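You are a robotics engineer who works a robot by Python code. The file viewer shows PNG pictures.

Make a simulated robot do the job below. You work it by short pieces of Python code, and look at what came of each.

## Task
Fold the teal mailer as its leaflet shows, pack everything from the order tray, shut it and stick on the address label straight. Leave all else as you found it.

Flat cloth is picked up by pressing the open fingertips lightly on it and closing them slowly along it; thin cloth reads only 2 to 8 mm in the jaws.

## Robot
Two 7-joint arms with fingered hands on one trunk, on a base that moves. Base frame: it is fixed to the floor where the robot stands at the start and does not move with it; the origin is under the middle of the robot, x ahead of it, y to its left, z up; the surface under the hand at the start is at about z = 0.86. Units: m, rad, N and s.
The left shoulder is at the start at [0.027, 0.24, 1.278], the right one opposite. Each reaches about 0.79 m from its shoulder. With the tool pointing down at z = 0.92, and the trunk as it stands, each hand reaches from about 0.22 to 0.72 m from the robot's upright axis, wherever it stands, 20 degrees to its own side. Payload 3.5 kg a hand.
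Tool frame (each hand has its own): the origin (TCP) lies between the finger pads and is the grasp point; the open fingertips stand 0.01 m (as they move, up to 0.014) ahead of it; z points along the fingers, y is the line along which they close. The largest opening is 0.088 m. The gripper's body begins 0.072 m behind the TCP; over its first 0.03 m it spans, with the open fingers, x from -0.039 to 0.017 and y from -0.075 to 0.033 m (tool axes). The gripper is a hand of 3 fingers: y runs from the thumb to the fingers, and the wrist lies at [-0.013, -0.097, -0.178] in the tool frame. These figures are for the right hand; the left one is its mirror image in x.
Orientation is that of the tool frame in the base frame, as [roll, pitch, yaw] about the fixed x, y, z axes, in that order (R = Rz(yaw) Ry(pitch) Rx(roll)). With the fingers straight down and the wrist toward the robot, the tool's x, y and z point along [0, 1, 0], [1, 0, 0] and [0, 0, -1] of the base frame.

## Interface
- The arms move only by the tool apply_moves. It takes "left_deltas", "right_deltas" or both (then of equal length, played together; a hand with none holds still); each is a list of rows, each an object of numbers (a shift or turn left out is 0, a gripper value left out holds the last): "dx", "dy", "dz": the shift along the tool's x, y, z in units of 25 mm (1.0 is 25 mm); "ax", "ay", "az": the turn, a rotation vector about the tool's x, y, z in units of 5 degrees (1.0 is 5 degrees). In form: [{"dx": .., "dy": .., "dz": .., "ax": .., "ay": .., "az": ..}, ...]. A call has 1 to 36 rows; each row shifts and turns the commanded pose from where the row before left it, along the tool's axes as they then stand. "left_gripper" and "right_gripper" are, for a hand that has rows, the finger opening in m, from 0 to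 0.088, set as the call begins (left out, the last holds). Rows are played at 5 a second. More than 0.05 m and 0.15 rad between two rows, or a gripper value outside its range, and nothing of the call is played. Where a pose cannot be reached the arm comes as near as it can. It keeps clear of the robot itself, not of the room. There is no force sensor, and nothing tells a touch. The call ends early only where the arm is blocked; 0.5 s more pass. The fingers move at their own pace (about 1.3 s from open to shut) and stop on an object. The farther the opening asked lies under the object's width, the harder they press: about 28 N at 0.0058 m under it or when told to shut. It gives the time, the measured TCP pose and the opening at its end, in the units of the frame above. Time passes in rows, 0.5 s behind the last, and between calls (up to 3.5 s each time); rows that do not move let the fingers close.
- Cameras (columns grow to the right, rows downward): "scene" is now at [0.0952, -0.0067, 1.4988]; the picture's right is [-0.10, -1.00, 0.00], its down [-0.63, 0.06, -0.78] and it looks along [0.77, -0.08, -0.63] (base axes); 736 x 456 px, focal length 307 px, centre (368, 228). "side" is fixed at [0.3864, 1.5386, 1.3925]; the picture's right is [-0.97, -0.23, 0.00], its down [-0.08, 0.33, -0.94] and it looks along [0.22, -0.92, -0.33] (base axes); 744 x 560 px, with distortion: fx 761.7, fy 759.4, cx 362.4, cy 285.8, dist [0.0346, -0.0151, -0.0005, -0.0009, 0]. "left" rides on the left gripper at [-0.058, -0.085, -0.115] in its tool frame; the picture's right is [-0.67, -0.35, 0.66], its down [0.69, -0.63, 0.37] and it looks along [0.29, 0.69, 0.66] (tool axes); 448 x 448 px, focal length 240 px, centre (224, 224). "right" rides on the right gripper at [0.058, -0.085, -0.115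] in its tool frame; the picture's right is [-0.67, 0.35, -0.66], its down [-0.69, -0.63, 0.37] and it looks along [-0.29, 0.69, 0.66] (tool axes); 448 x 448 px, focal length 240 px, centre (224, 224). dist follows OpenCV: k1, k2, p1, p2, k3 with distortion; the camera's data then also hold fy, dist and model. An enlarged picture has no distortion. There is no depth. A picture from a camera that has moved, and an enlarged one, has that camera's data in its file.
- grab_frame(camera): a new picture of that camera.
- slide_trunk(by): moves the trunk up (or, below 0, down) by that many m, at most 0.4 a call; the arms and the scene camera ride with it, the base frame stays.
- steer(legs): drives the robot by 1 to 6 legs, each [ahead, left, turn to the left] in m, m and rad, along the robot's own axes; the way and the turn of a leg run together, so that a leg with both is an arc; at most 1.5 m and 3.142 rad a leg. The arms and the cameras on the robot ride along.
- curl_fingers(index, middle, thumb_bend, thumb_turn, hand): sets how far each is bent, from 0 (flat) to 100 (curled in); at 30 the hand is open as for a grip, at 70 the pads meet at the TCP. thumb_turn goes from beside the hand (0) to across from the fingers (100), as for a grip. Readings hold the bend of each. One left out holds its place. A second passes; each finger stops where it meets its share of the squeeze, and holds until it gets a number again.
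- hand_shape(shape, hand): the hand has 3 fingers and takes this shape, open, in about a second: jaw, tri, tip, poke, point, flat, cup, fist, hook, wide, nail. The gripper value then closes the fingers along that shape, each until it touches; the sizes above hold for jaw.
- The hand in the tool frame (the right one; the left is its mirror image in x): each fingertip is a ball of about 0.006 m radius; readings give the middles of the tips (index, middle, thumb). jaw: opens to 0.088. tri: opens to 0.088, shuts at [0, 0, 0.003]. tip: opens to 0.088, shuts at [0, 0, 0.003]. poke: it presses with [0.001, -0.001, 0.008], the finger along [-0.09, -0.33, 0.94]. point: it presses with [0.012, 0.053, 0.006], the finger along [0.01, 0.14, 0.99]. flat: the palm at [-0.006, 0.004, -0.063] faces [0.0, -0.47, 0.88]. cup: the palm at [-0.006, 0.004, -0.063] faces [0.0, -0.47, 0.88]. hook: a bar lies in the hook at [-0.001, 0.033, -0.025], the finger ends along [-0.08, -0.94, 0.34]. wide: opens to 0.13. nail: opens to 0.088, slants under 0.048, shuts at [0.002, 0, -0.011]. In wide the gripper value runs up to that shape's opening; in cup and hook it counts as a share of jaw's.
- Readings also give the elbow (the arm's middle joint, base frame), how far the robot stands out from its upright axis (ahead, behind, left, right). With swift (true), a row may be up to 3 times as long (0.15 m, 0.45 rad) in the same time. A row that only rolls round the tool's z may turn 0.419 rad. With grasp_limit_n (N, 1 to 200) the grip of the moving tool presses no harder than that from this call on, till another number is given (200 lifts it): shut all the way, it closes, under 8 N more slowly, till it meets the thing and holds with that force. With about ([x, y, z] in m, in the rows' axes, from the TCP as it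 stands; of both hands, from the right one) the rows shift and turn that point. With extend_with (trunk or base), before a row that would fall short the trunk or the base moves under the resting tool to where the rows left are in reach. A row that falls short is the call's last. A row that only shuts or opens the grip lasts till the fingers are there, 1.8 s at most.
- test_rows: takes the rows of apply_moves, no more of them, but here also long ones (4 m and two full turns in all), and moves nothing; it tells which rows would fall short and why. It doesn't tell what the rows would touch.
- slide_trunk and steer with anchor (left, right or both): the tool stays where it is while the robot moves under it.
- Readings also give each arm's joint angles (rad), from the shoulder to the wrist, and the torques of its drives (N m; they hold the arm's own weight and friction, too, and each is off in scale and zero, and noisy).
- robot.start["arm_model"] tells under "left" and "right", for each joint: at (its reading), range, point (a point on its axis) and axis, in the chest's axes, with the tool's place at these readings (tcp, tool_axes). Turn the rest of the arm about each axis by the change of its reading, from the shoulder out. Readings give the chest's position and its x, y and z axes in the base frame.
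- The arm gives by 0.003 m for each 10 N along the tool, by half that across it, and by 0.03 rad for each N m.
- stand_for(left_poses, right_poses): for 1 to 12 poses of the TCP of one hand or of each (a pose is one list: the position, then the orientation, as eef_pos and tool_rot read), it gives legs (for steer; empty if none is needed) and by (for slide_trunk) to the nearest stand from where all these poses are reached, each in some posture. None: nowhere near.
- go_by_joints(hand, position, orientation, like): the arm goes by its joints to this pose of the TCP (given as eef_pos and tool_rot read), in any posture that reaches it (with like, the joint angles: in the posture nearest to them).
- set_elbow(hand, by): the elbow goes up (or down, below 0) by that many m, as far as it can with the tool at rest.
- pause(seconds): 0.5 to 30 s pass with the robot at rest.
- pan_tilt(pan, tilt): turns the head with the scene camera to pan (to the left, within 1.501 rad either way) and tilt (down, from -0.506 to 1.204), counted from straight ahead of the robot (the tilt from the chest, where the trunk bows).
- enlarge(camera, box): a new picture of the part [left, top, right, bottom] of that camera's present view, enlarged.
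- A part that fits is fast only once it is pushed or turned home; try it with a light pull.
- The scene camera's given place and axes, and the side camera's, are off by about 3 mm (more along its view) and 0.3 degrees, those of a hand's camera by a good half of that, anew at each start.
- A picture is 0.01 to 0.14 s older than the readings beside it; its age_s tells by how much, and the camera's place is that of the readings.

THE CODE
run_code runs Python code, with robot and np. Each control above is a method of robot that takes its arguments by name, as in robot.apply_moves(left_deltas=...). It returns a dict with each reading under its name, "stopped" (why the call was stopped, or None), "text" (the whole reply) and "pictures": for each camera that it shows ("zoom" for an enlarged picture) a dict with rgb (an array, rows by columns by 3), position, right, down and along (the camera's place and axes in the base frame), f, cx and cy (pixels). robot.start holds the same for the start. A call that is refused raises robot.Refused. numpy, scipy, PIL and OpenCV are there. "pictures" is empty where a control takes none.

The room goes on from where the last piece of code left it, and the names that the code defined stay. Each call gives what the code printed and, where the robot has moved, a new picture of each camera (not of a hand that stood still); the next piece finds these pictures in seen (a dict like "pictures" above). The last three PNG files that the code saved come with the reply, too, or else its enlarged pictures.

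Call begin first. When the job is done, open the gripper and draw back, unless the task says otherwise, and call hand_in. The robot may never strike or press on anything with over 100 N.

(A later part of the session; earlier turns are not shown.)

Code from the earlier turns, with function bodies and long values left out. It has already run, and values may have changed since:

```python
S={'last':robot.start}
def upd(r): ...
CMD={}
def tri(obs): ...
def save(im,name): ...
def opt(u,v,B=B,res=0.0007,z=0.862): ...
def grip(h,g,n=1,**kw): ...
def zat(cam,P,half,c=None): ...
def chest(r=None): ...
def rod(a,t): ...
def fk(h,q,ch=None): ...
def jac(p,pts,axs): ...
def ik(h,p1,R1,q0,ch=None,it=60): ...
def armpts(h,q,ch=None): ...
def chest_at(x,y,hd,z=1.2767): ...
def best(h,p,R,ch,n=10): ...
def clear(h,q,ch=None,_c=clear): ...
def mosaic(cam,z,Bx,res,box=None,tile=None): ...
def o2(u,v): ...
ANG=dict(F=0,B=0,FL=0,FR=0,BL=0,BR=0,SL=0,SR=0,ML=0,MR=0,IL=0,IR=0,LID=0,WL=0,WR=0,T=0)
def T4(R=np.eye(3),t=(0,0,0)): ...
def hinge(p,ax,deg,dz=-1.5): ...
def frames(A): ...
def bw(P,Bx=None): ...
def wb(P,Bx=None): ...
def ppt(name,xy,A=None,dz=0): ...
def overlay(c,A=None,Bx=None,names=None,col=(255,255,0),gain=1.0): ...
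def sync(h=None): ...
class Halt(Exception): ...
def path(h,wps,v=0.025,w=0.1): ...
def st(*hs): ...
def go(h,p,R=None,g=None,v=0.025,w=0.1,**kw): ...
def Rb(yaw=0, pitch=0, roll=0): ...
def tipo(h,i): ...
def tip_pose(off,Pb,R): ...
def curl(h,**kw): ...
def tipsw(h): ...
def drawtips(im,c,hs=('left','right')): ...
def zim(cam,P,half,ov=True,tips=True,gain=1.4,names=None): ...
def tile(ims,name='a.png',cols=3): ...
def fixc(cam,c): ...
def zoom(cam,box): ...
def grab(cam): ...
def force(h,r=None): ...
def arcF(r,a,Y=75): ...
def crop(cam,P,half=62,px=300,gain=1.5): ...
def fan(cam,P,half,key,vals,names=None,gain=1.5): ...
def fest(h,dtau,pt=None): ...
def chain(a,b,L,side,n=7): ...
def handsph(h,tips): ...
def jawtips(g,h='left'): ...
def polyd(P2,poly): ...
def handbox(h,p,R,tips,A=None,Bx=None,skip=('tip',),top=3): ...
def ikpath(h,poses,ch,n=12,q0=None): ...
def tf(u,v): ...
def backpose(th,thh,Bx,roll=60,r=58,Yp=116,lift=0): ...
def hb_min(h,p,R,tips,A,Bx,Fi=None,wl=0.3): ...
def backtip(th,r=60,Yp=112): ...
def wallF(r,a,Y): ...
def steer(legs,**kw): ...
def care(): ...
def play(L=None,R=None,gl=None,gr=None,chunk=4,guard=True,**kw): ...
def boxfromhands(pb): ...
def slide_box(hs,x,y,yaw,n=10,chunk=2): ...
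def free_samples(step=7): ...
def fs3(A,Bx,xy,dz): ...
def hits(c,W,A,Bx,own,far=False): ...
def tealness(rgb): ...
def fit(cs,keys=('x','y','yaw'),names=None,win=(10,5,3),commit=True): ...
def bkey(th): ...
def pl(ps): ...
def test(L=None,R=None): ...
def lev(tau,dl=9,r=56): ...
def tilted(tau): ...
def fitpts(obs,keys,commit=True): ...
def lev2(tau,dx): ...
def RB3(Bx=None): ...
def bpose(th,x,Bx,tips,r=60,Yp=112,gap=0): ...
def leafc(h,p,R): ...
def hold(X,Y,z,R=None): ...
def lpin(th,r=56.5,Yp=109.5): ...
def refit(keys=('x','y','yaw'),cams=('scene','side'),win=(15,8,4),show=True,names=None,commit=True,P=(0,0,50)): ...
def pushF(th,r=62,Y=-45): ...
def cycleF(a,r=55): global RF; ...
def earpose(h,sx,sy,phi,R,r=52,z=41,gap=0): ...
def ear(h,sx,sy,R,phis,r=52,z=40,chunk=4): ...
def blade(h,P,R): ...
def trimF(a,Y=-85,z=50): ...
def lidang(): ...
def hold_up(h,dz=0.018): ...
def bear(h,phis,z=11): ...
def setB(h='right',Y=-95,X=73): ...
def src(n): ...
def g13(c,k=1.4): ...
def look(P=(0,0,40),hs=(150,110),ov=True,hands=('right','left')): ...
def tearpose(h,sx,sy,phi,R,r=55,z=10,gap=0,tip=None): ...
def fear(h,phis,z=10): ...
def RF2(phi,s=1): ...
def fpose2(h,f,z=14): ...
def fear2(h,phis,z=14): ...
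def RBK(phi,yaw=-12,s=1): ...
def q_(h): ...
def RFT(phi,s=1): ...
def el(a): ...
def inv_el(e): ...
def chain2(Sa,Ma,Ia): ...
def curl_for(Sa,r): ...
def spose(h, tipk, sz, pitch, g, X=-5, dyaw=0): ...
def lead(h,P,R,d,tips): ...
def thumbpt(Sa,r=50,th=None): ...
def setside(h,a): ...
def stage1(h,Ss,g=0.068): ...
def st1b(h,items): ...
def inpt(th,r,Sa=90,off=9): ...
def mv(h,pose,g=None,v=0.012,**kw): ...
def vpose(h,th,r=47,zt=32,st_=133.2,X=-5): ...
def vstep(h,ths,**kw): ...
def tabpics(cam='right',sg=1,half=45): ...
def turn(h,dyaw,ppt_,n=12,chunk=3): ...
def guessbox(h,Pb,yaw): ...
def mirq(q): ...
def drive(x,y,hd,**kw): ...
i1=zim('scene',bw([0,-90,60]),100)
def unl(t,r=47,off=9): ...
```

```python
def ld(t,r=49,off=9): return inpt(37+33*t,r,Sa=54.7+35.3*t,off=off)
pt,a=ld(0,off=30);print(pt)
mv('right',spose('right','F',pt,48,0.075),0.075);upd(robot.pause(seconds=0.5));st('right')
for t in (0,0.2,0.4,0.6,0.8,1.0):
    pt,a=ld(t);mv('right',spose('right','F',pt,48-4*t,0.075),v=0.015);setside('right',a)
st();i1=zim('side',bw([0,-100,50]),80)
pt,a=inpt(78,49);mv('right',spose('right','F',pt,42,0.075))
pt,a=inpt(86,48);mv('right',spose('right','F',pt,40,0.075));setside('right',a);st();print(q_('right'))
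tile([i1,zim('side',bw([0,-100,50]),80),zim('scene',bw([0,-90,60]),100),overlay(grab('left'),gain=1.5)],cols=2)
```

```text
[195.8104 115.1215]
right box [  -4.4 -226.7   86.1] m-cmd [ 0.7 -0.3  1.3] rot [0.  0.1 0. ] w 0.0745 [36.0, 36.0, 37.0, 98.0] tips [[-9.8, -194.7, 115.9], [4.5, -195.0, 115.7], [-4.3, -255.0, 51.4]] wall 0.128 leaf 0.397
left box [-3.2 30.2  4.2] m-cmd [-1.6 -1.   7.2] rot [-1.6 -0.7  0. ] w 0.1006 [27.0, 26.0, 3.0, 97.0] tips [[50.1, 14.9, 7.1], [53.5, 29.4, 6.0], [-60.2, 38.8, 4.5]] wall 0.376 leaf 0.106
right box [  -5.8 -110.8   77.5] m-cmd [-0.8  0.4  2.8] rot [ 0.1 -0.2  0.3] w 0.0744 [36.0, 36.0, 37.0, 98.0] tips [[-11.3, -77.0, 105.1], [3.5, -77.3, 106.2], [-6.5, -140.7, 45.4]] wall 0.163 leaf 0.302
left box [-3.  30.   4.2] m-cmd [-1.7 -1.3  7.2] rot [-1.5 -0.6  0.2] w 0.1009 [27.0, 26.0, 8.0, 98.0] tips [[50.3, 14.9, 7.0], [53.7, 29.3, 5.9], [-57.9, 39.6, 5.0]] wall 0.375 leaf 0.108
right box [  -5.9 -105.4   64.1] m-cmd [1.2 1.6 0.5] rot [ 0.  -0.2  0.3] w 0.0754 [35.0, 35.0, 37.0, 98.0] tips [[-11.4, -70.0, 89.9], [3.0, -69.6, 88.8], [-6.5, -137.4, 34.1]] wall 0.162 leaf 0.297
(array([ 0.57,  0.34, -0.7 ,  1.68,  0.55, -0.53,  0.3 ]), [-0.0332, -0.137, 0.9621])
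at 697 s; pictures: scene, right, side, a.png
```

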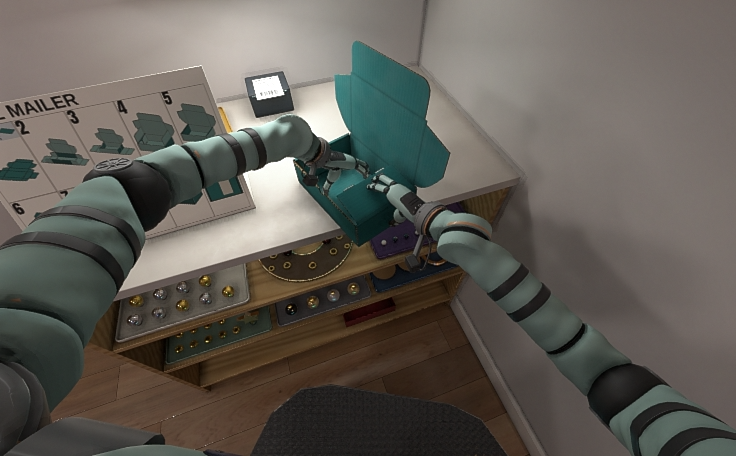

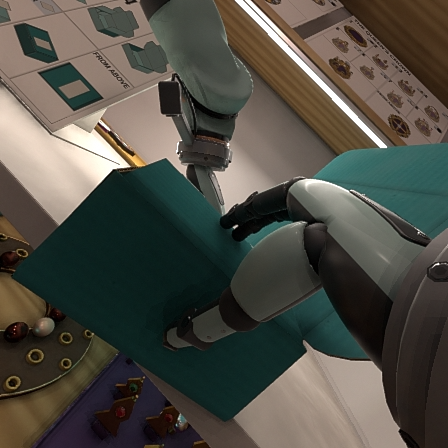

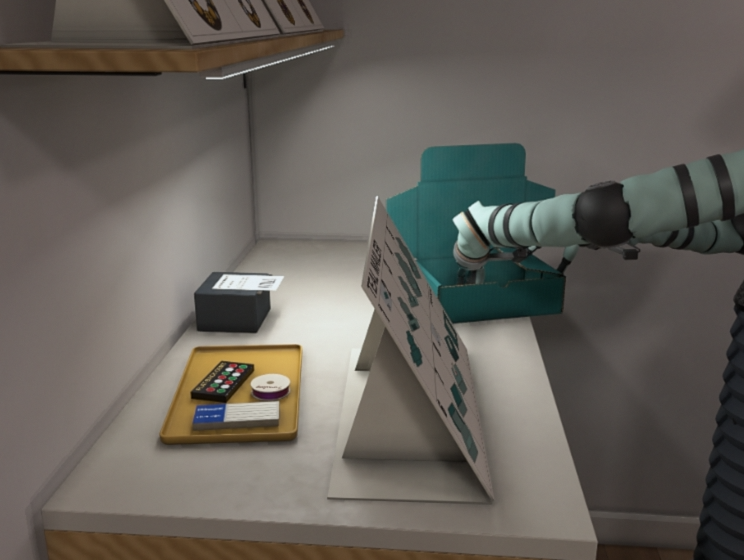

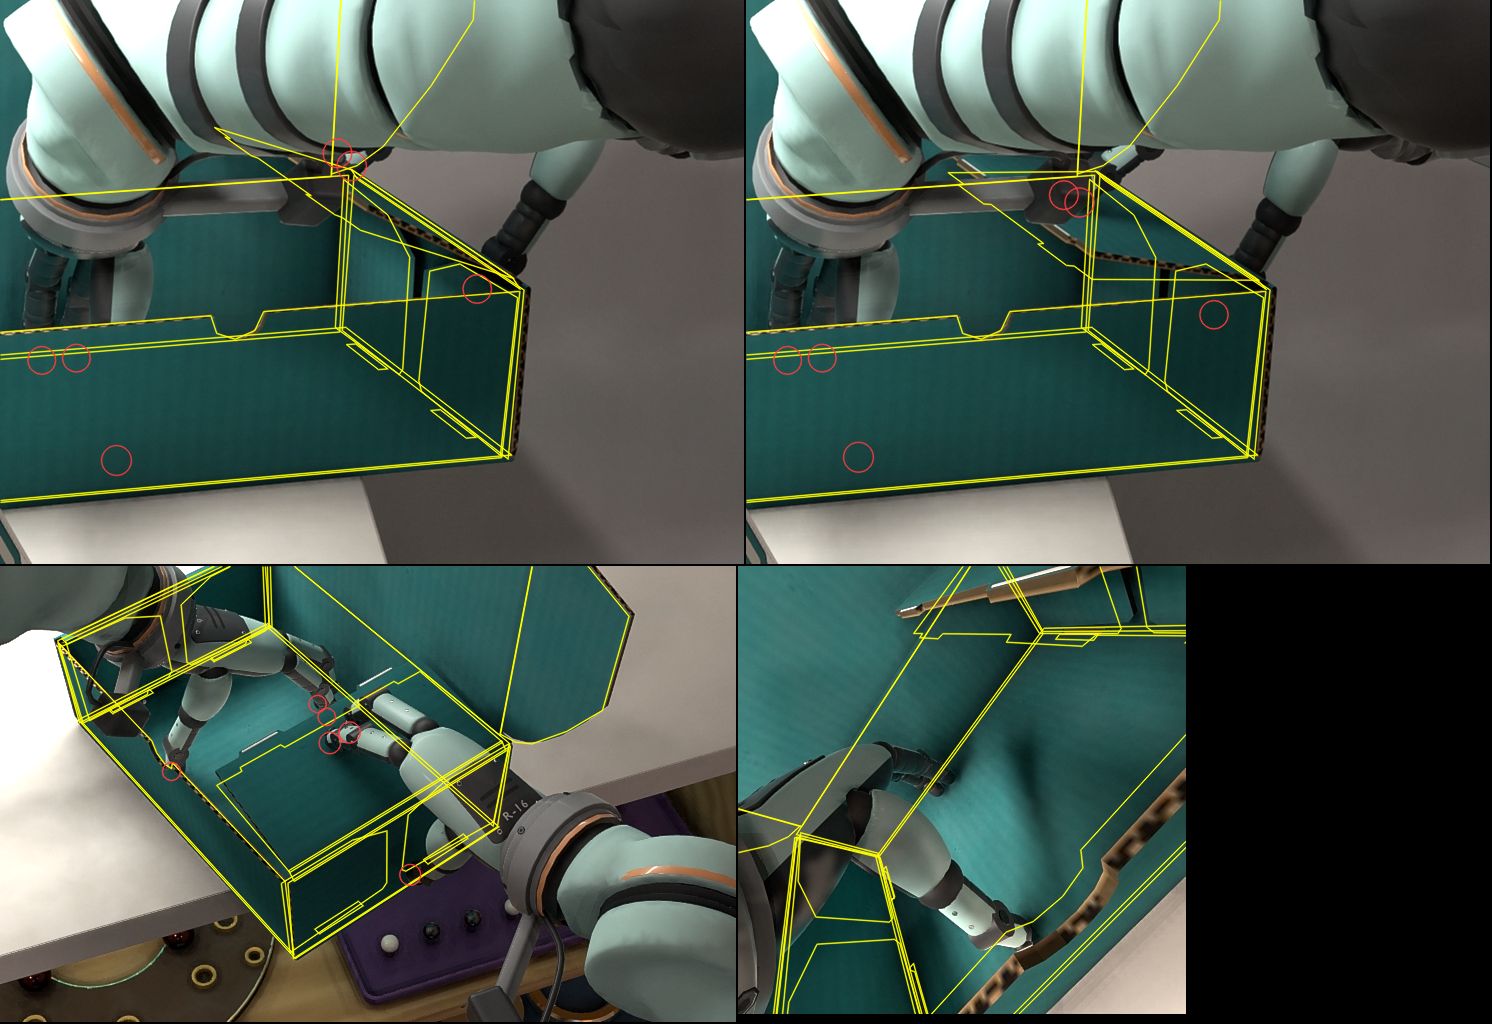

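```python
def vst(h,items):
    for th,r,zt in items:
        pose,g,pitch,a=vpose(h,th,r=r,zt=zt);mv(h,pose,g);setside(h,a)
vst('right',[(95,48,32),(104,48,31),(113,49,30)]);st('right');i1=zim('scene',bw([0,-100,50]),90)
vst('right',[(122,49,29),(131,50,28),(140,50,27),(149,51,26),(157,51,25)]);st()
tile([i1,zim('scene',bw([0,-100,50]),90),g13(zat('left',bw([0,-105,15]),120),1.6),overlay(grab('right'),gain=1.5)],cols=2)
```

```text
right box [  -5.5 -102.3   52.1] m-cmd [0.2 0.6 2.1] rot [ 0.2 -0.3  0.2] w 0.0612 [42.0, 42.0, 42.0, 99.0] tips [[-10.9, -67.8, 67.7], [3.6, -68.9, 67.3], [-5.1, -132.5, 31.7]] wall 0.161 leaf 0.284
left box [-2.8 29.7  4.1] m-cmd [-1.8 -1.6  7.1] rot [-0.8 -0.4 -0. ] w 0.0988 [31.0, 26.0, 19.0, 97.0] tips [[46.4, 16.5, 3.7], [53.8, 28.2, 5.6], [-54.7, 39.5, 4.4]] wall 0.375 leaf 0.109
right box [  -5.  -111.6   34. ] m-cmd [-0.1 -0.   3.6] rot [ 0.  -0.4  0. ] w 0.034 [55.0, 54.0, 57.0, 100.0] tips [[-10.3, -88.3, 33.6], [4.4, -86.7, 34.6], [-4.8, -130.2, 29.2]] wall 0.162 leaf 0.269
at 703 s; pictures: scene, right, side, a.png
```

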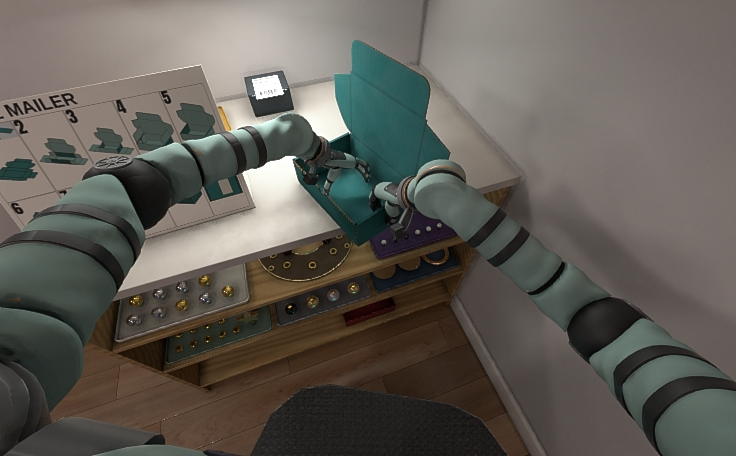

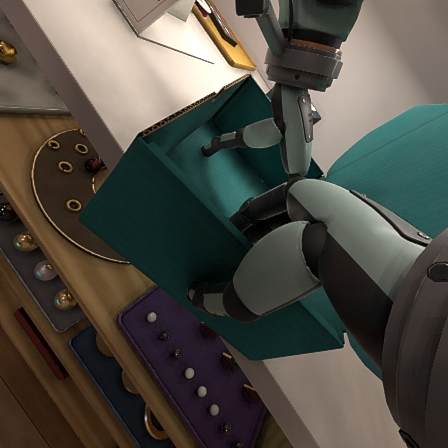

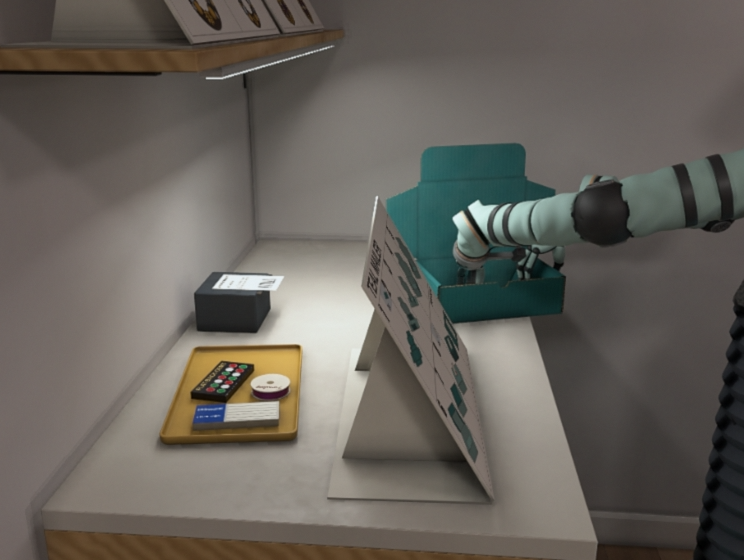

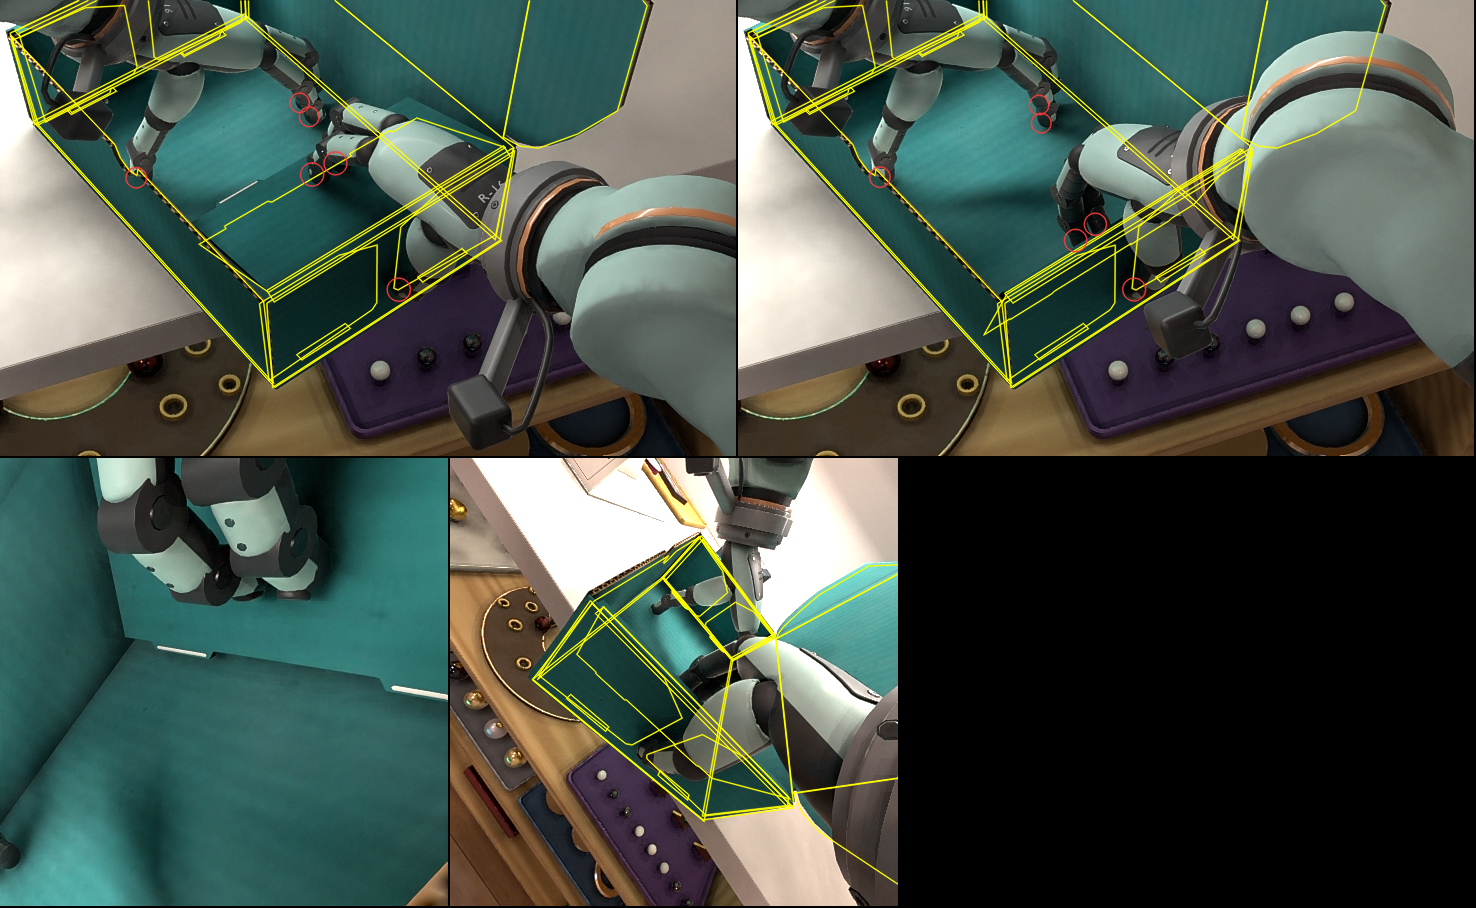

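```python
vst('right',[(163,46,29),(170,43,31),(177,41,33)]);st();ims=[g13(zat('left',bw([0,-110,10]),100),1.6)]
pose,g,pitch,a=vpose('right',180,r=40,zt=33,st_=132.7);print(g,pitch)
mv('right',pose,0.005);play(R=[pose]*4);st();setside('right',a);ims.append(g13(zat('left',bw([0,-110,10]),100),1.6))
tile(ims+tabpics('left',-1),cols=2)
```

```text
left box [-3.  30.5  3.6] m-cmd [-1.2 -1.1  6.6] rot [-1.1 -0.4 -0. ] w 0.0993 [29.0, 26.0, 16.0, 97.0] tips [[48.1, 16.9, 4.6], [55.3, 28.5, 5.2], [-56.3, 38.4, 4.3]] wall 0.375 leaf 0.108
right box [  -4.9 -117.5   35. ] m-cmd [ 1.9  0.9 -0.4] rot [ 0.3 -0.3  0.2] w 0.0184 [61.0, 60.0, 64.0, 100.0] tips [[-6.6, -100.8, 31.6], [5.3, -100.9, 32.1], [-5.0, -129.5, 33.7]] wall 0.165 leaf 0.269
0.012509997960016235 -1.6365770416167247
left box [-2.3 29.7  3.5] m-cmd [-1.6 -2.   6.5] rot [-1.  -0.3 -0.1] w 0.0989 [28.0, 26.0, 17.0, 97.0] tips [[49.7, 15.2, 4.1], [55.9, 27.7, 5.0], [-55.5, 38.5, 3.8]] wall 0.374 leaf 0.109
right box [  -4.1 -119.9   35.5] m-cmd [ 0.8 -0.6 -0.1] rot [ 0.5 -0.3  0.1] w 0.0175 [62.0, 61.0, 64.0, 100.0] tips [[-8.8, -105.6, 32.5], [5.0, -103.7, 33.4], [-3.6, -131.3, 33.7]] wall 0.162 leaf 0.272
at 708 s; pictures: scene, right, left, side, a.png
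```

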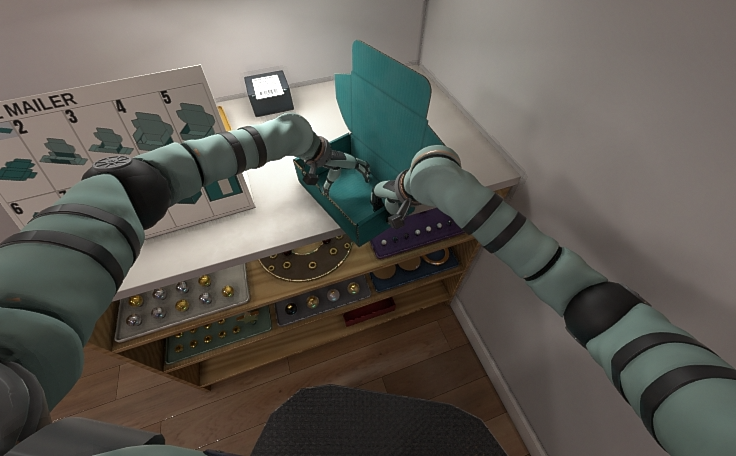

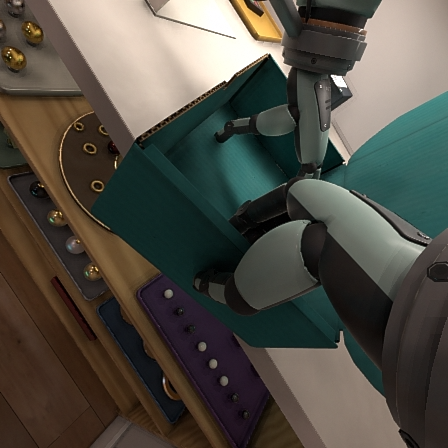

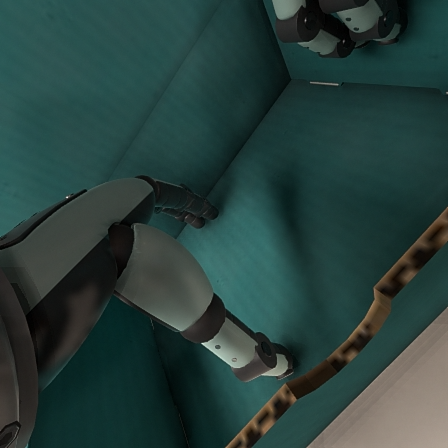

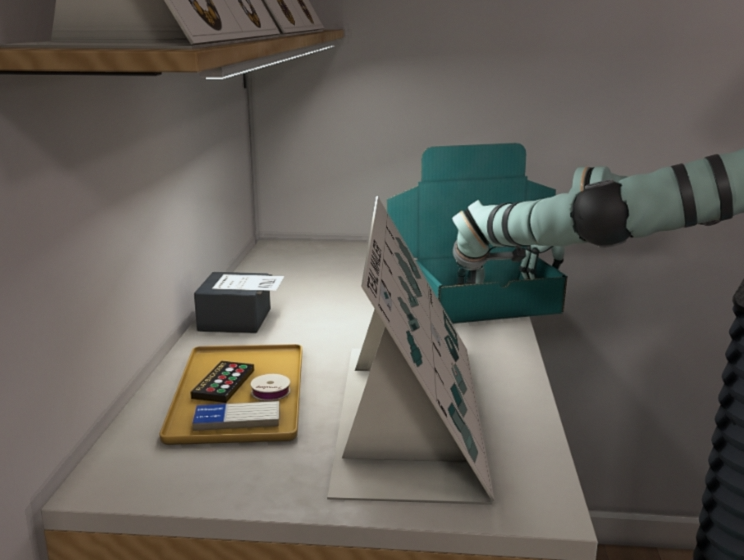

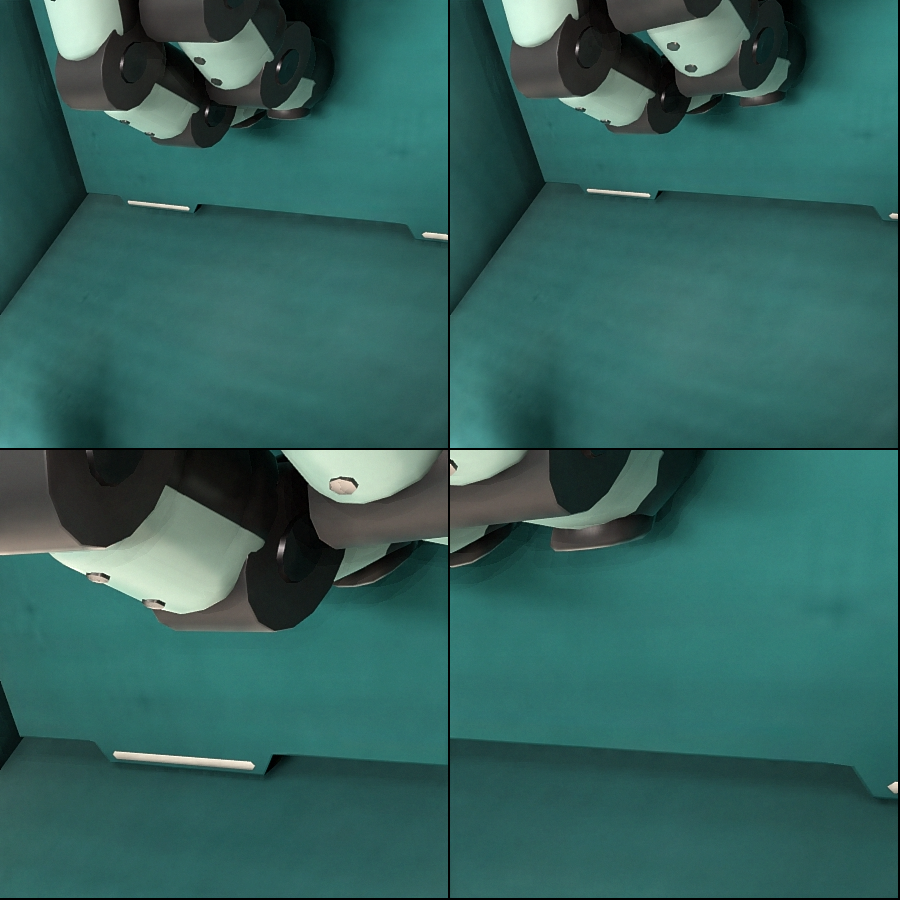

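```python
ims=[]
for k in range(3):
    p,R=CMD['right'];play(R=[(p+[0,0,0.002],R)]*3);st('right');ims.append(g13(zat('left',bw([42,-114,2]),45),1.8))
    if S['last']['right_width']<0.0135: break
upd(robot.pause(seconds=1));st();ims.append(g13(zat('left',bw([42,-114,2]),45),1.8))
tile(ims,cols=4)
```

```text
right box [  -4.7 -121.3   36.2] m-cmd [-0.7 -0.7 -1.4] rot [ 0.3  0.1 -0. ] w 0.0085 [67.0, 68.0, 67.0, 100.0] tips [[-15.8, -111.8, 33.7], [4.2, -110.7, 34.4], [-6.6, -128.8, 36.0]] wall 0.162 leaf 0.273
left box [-1.9 29.7  4.2] m-cmd [-1.4 -2.4  7.2] rot [-0.9 -0.4 -0. ] w 0.1009 [29.0, 26.0, 15.0, 98.0] tips [[48.7, 15.3, 5.8], [56.5, 28.8, 5.6], [-55.0, 39.8, 5.0]] wall 0.375 leaf 0.108
right box [  -6.6 -121.1   37. ] m-cmd [-1.4  1.1 -0.6] rot [0.4 0.  0.2] w 0.009 [67.0, 67.0, 67.0, 100.0] tips [[-10.6, -112.1, 33.7], [2.2, -110.5, 35.2], [-7.9, -127.1, 36.1]] wall 0.162 leaf 0.273
at 712 s; pictures: scene, right, side, a.png
```

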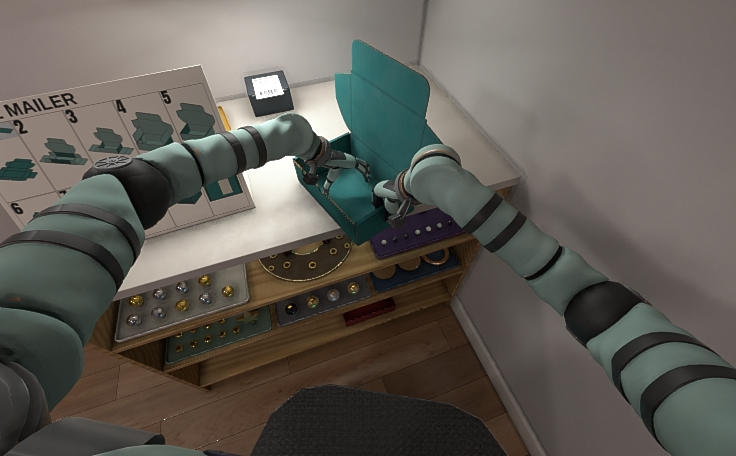

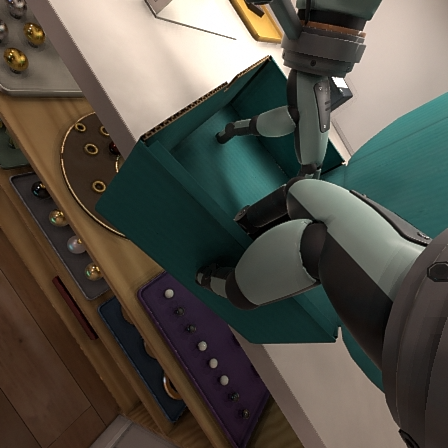

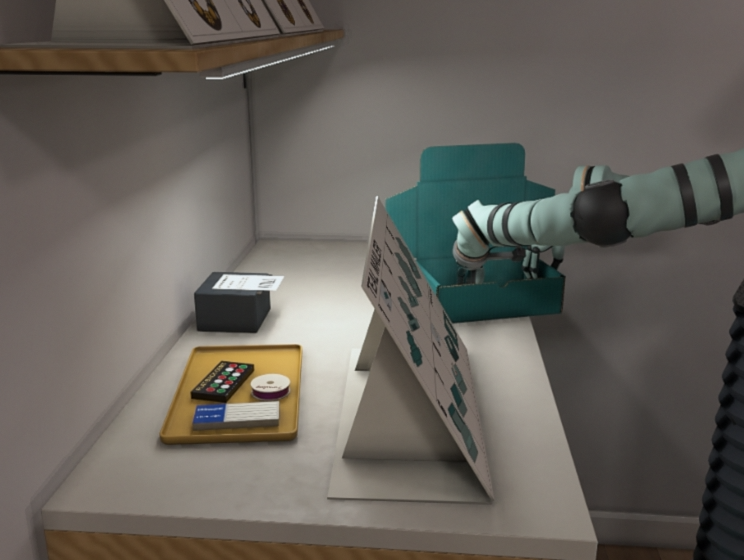

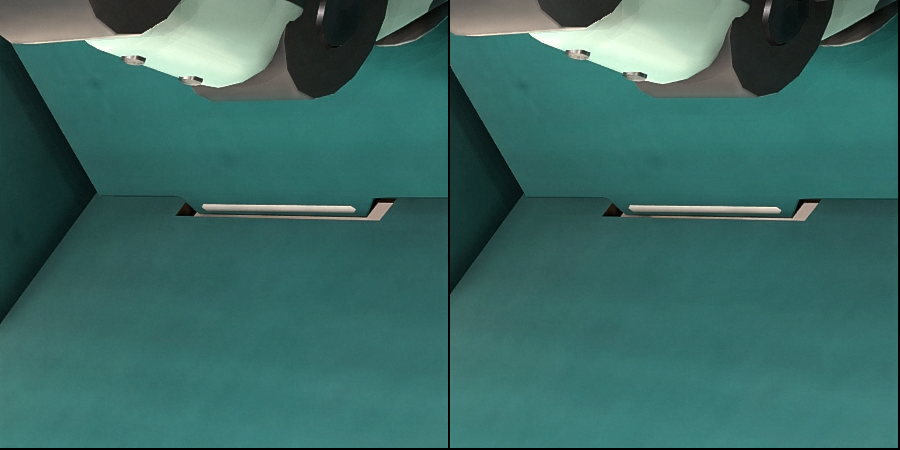

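```python
p,R=CMD['right'];play(R=[(p-[0,0,0.002],R),(p-[0,0,0.004],R),(p-[0,0,0.004],R)]);st();ims=[g13(zat('left',bw([42,-114,2]),45),1.8)]
p,R=CMD['right']
play(R=[(p,R)]*3,gr=0.018);st('right');ims+=[g13(zat('left',bw([42,-114,2]),45),1.8)]
play(R=[(p+[0,0,0.004],R)]*3,gr=0.032);st('right')
play(R=path('right',[(p+[0,0,0.08],None)],v=0.015));ims+=[g13(zat('left',bw([42,-114,2]),45),1.8)]
ANG.update(SR=90,MR=90,IR=90,FR=90,BR=90)
ims+=[g13(grab('left'),1.6),zim('scene',bw([0,-60,40]),100,ov=False)]
tile(ims)
```

```text
left box [-1.9 29.6  4. ] m-cmd [-1.5 -2.5  7. ] rot [-0.9 -0.4 -0. ] w 0.1008 [28.0, 26.0, 17.0, 98.0] tips [[51.2, 14.6, 6.1], [56.6, 28.6, 5.4], [-54.9, 39.7, 4.8]] wall 0.375 leaf 0.11
right box [  -4.7 -119.5   35.3] m-cmd [0.9 0.1 1.7] rot [0.4 0.  0.2] w 0.0089 [68.0, 68.0, 68.0, 100.0] tips [[-9.3, -109.7, 32.4], [5.5, -110.1, 32.6], [-6.0, -126.7, 33.5]] wall 0.162 leaf 0.274
right box [  -4.8 -120.3   35.8] m-cmd [ 0.1 -0.2  2.2] rot [0.3 0.1 0.2] w 0.0191 [62.0, 62.0, 61.0, 100.0] tips [[-11.1, -105.5, 32.5], [4.6, -105.3, 32.1], [-4.8, -135.2, 33.6]] wall 0.163 leaf 0.272
right box [  -5.1 -119.4   39.1] m-cmd [0.8 0.5 1.5] rot [0.4 0.2 0.3] w 0.0321 [56.0, 56.0, 54.0, 100.0] tips [[-10.1, -97.5, 35.1], [3.1, -97.3, 35.9], [-5.4, -141.7, 38.0]] wall 0.163 leaf 0.273
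at 718 s; pictures: scene, right, side, a.png
```

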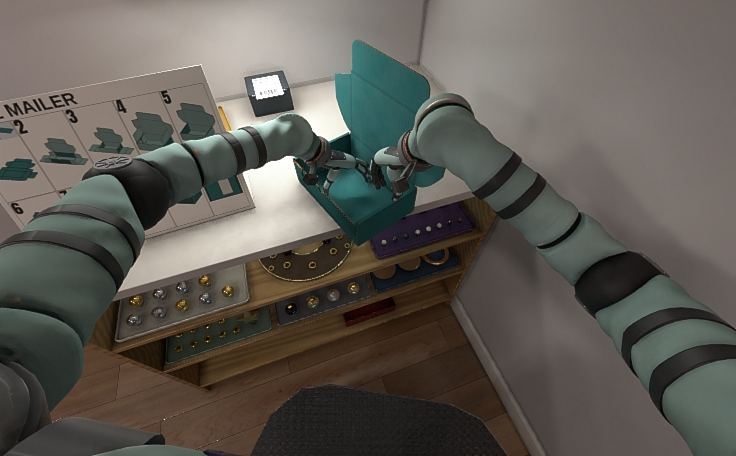

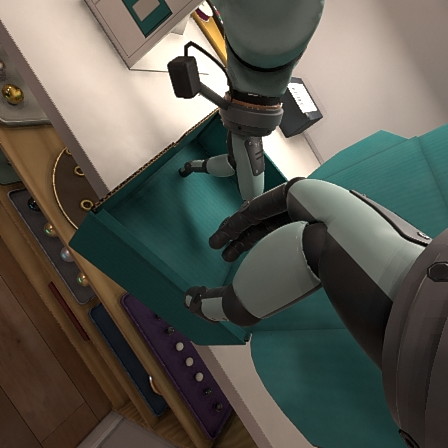

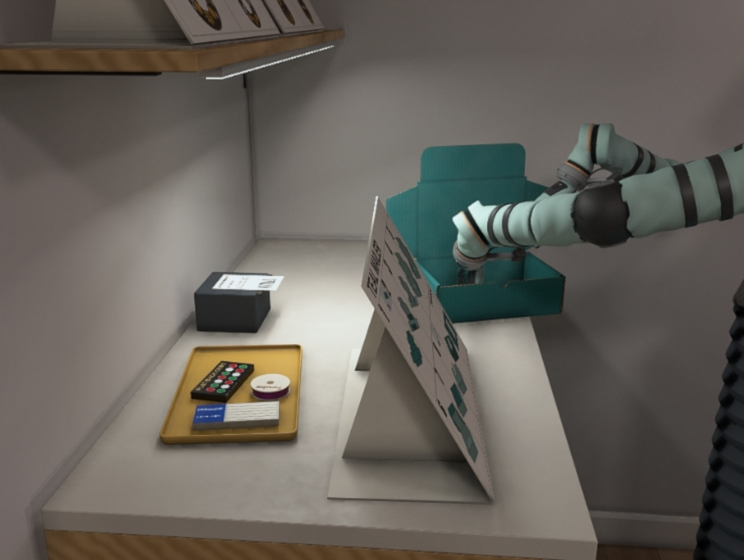

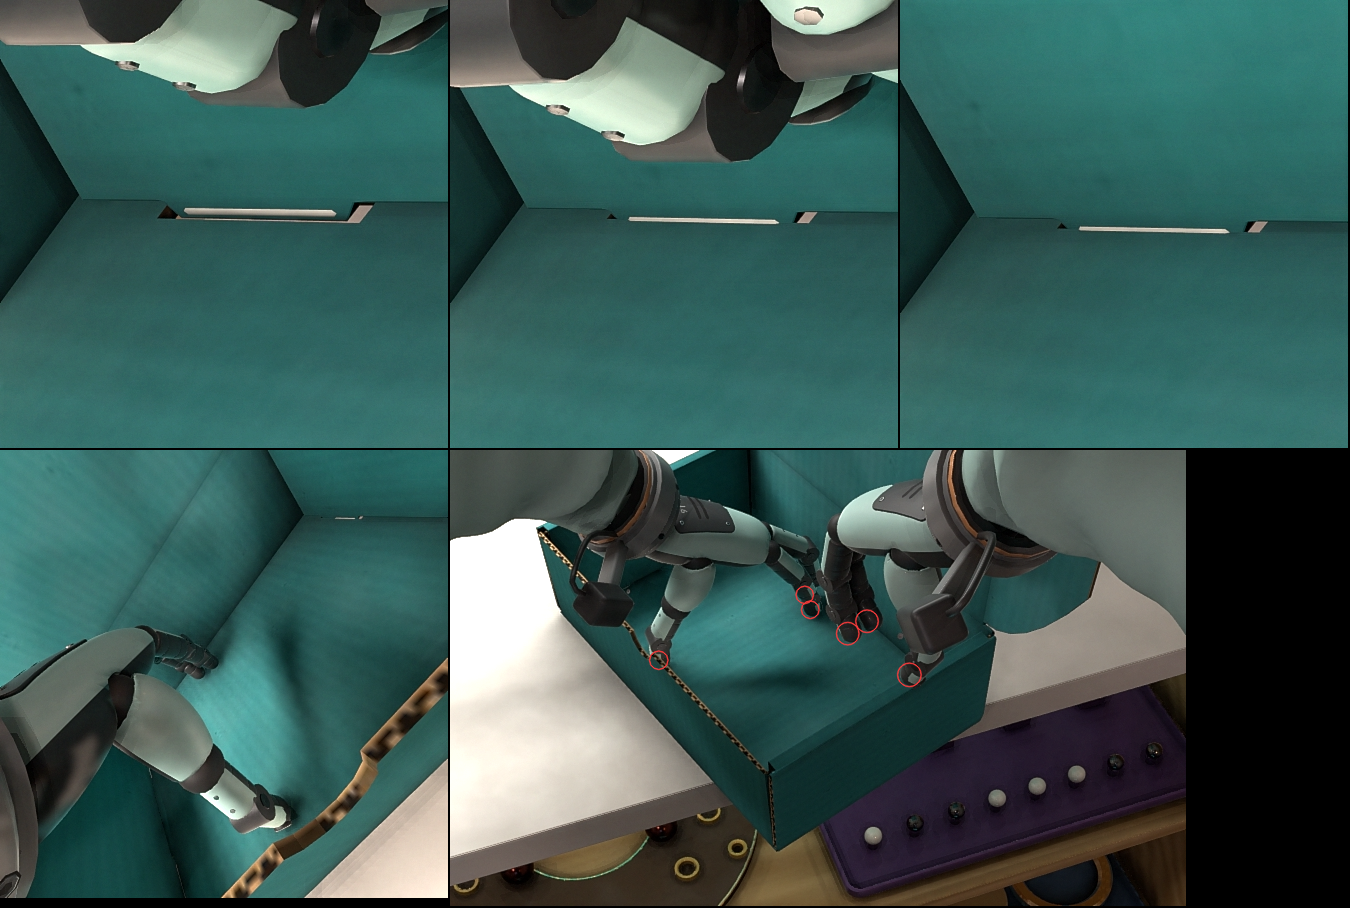

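```python
refit(('x','y','yaw','F','B','LID'),show=False)
def wingpose(h,phi,lam,Bang,yaw,l=56,r=41,off=9.5,pitch=62,g=0.03):
    sg=1 if h=='left' else -1;n='WL' if sg>0 else 'WR';A=dict(ANG,B=Bang,LID=lam,**{n:phi})
    P=ppt(n,[(151.9+l,sg*(112+r))],A,dz=-off)[0];d=ppt(n,[(151.9+l,sg*(112+r))],A,dz=0)[0]-P
    R=Rb(-sg*yaw,pitch,0);return lead(h,P,R,d,jawtips(g,h)[:2]),A
WP=[(-14,0,87.5,100),(0,0,87.5,100),(10,4,90,100),(20,9,91,100),(32,12,91,98),(46,12,91,95),(60,10,91,92),(75,6,91,88),(90,2,90,82),(102,-2,88,77),(112,-6,87,72),(120,-9,87,68),(127,-11,87,65)]
for w in WP:
    (p,R),A=wingpose('right',*w);A['WR']=max(A['WR'],0)
    print(w,wb(p+np.array(jawtips(0.03,'right'))@R.T).round().tolist(),handbox('right',p,R,jawtips(0.03,'right'),A=A))
import os;print(os.getcwd(),[f for f in os.listdir('.') if 'leaf' in f])
from PIL import Image
save(np.array(Image.open('leaf.png').convert('RGB')),'a.png')
```

```text
fit {'x': 0.4819, 'y': 0.1333, 'yaw': -63.7, 'F': 98.8, 'B': 86.1, 'LID': 2.2} med res mm 0.57 {'base': 2, 'LID': 2, 'T': 5, 'BL': 1, 'SL': 10, 'WL': 33, 'FR': 9, 'SR': 22, 'WR': 25}
(-14, 0, 87.5, 100) [[103.0, -150.0, 126.0], [117.0, -147.0, 126.0], [111.0, -168.0, 89.0]] [('WR:fing', 9), ('WR:fdist', 10), ('WR:tdist', 34)]
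(0, 0, 87.5, 100) [[93.0, -153.0, 126.0], [107.0, -151.0, 126.0], [102.0, -172.0, 89.0]] [('WR:fing', -1), ('WR:fdist', 0), ('WR:tdist', 30)]
(10, 4, 90, 100) [[77.0, -154.0, 127.0], [90.0, -151.0, 127.0], [85.0, -172.0, 90.0]] [('WR:fdist', 2), ('WR:fing', 3), ('WR:tdist', 30)]
(20, 9, 91, 100) [[62.0, -153.0, 125.0], [76.0, -151.0, 125.0], [71.0, -172.0, 88.0]] [('WR:fdist', 3), ('WR:fing', 6), ('WR:tdist', 30)]
(32, 12, 91, 98) [[51.0, -151.0, 122.0], [65.0, -149.0, 122.0], [59.0, -170.0, 85.0]] [('WR:fdist', 4), ('WR:fing', 8), ('WR:tdist', 31)]
(46, 12, 91, 95) [[43.0, -146.0, 120.0], [56.0, -145.0, 120.0], [49.0, -165.0, 83.0]] [('WR:fdist', 4), ('WR:fing', 8), ('LID:fdist', 28)]
(60, 10, 91, 92) [[37.0, -139.0, 120.0], [51.0, -139.0, 120.0], [43.0, -159.0, 83.0]] [('WR:fdist', 4), ('WR:fing', 7), ('LID:fdist', 25)]
(75, 6, 91, 88) [[34.0, -130.0, 122.0], [48.0, -131.0, 122.0], [39.0, -150.0, 85.0]] [('WR:fdist', 3), ('WR:fing', 6), ('LID:fdist', 23)]
(90, 2, 90, 82) [[37.0, -120.0, 125.0], [51.0, -122.0, 125.0], [39.0, -140.0, 88.0]] [('WR:fdist', 3), ('WR:fing', 6), ('LID:fdist', 22)]
(102, -2, 88, 77) [[44.0, -111.0, 129.0], [58.0, -114.0, 129.0], [45.0, -132.0, 92.0]] [('WR:fdist', 3), ('WR:fing', 6), ('SR:tdist', 21)]
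(112, -6, 87, 72) [[38.0, -100.0, 132.0], [52.0, -104.0, 132.0], [37.0, -120.0, 95.0]] [('WR:fdist', 3), ('WR:fing', 7), ('SR:tdist', 17)]
(120, -9, 87, 68) [[43.0, -93.0, 134.0], [56.0, -98.0, 134.0], [41.0, -113.0, 97.0]] [('WR:fdist', 4), ('WR:fing', 8), ('SR:tdist', 17)]
(127, -11, 87, 65) [[48.0, -88.0, 134.0], [61.0, -94.0, 134.0], [44.0, -108.0, 97.0]] [('WR:fdist', 4), ('WR:fing', 9), ('MR:tdist', 17)]
/workdir/runs/start0 ['leaf.png']
at 718 s; pictures: a.png
```

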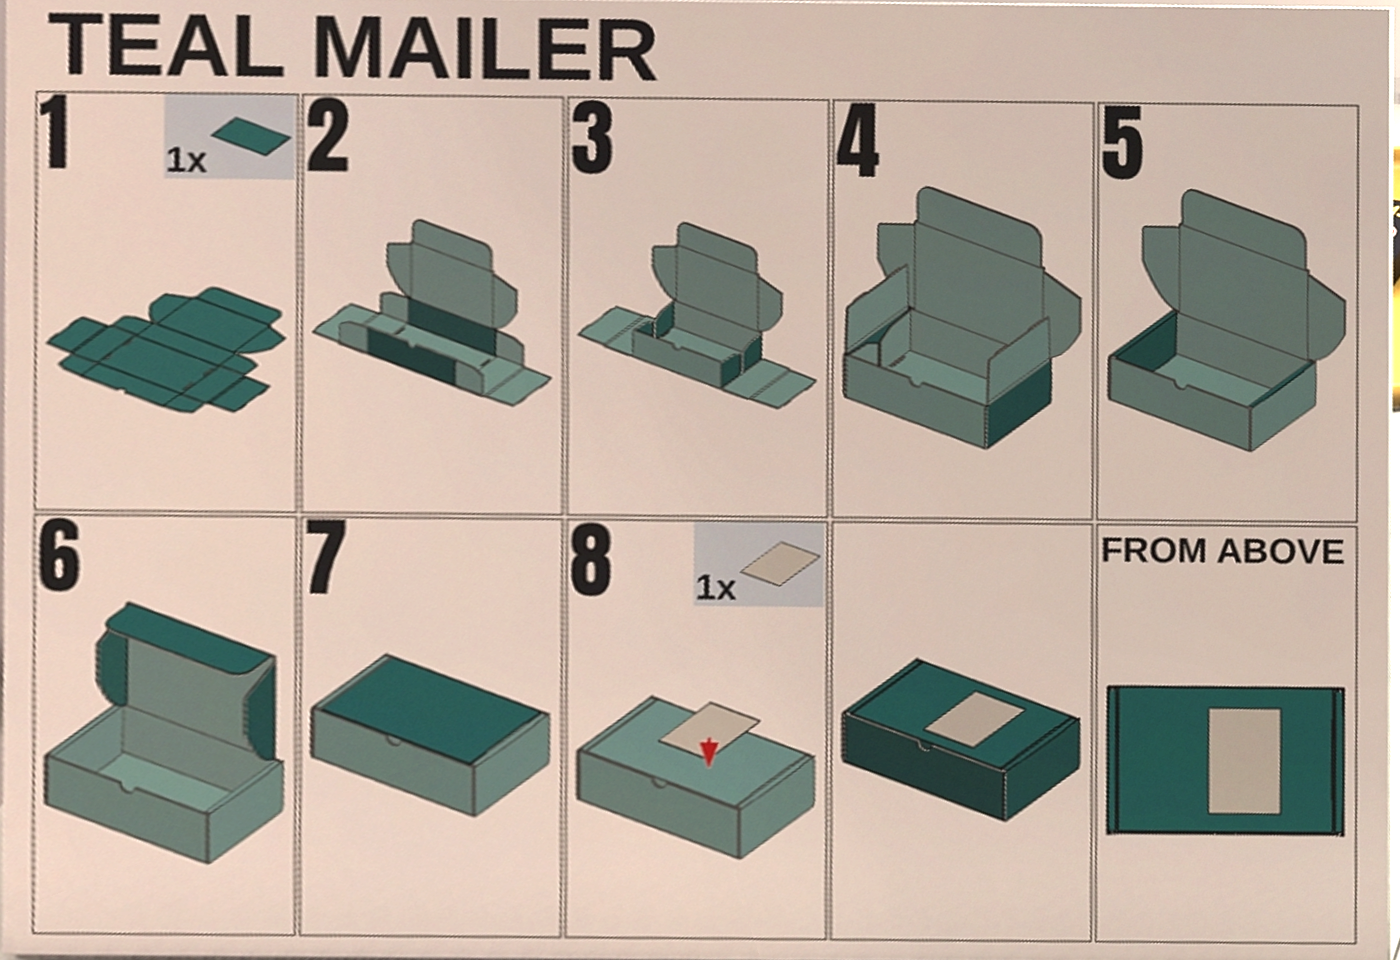

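```python
ANG.update(F=89,B=87.5,LID=0.6)
def wingpose(h,phi,lam,Bang,yaw,l=57,r=41,off=9.5,pitch=62,g=0.03):
    sg=1 if h=='left' else -1;n='WL' if sg>0 else 'WR';A=dict(ANG,B=Bang,LID=lam,**{n:phi})
    P=ppt(n,[(151.9+l,sg*(112+r))],A,dz=-off)[0];d=ppt(n,[(151.9+l,sg*(112+r))],A,dz=0)[0]-P;d/=np.linalg.norm(d)
    R=Rb(-sg*yaw,pitch,0);t=np.array(jawtips(g,h)[:2]);c=(t@R.T)@RB3()*1000;ex=((c-c.mean(0))@d).max()
    return (bw(P-d*ex)-R@t.mean(0),R),A
def wing(h,ws,**kw):
    for w in ws:
        pose,A=wingpose(h,*w,**kw);mv(h,pose,v=0.012)
    ANG.update(A)
pose,_=wingpose('right',*WP[0])
P=path('right',[(bw([-5,-190,125]),Rb(90,25,0)),(bw([30,-240,115]),Rb(95,55,0)),(bw([105,-230,108]),pose[1]),pose],v=0.02)
test(R=P[:36]);play(R=P,gr=0.03,chunk=3);st('right');print(q_('right'))
wing('right',WP[1:6]);st()
look((60,-120,110),hs=(110,100),hands=('right','left'))
```

```text
every row is in reach
elbow 0.047 -> 0.057
elbow 0.042 -> 0.057
right box [ 108.9 -158.4  109.2] m-cmd [ 1.6  2.  -0.2] rot [ 0.1 -0.1  0.1] w 0.0285 [57.0, 57.0, 58.0, 100.0] tips [[102.1, -146.5, 126.7], [115.5, -144.7, 126.5], [109.9, -166.7, 88.0]] wall 0.074 leaf 0.422
(array([ 0.67,  0.69, -0.78,  1.44, -0.1 ,  0.49,  0.77]), [-0.0454, -0.2295, 1.0189])
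left box [-2.5 28.   3.2] m-cmd [-1.9 -1.8  6.2] rot [-1.  -0.5 -0.1] w 0.0993 [27.0, 26.0, 13.0, 98.0] tips [[51.4, 13.3, 3.8], [54.6, 27.0, 4.7], [-56.6, 38.9, 5.3]] wall 0.375 leaf 0.109
right box [  44.3 -162.6  105.9] m-cmd [-0.6 -0.3  1.5] rot [ 0.5 -0.1  0.3] w 0.0279 [56.0, 57.0, 58.0, 100.0] tips [[38.5, -148.9, 122.9], [52.1, -149.4, 123.2], [44.5, -170.8, 84.7]] wall 0.108 leaf 0.378
at 733 s; pictures: scene, right, side, a.png
```

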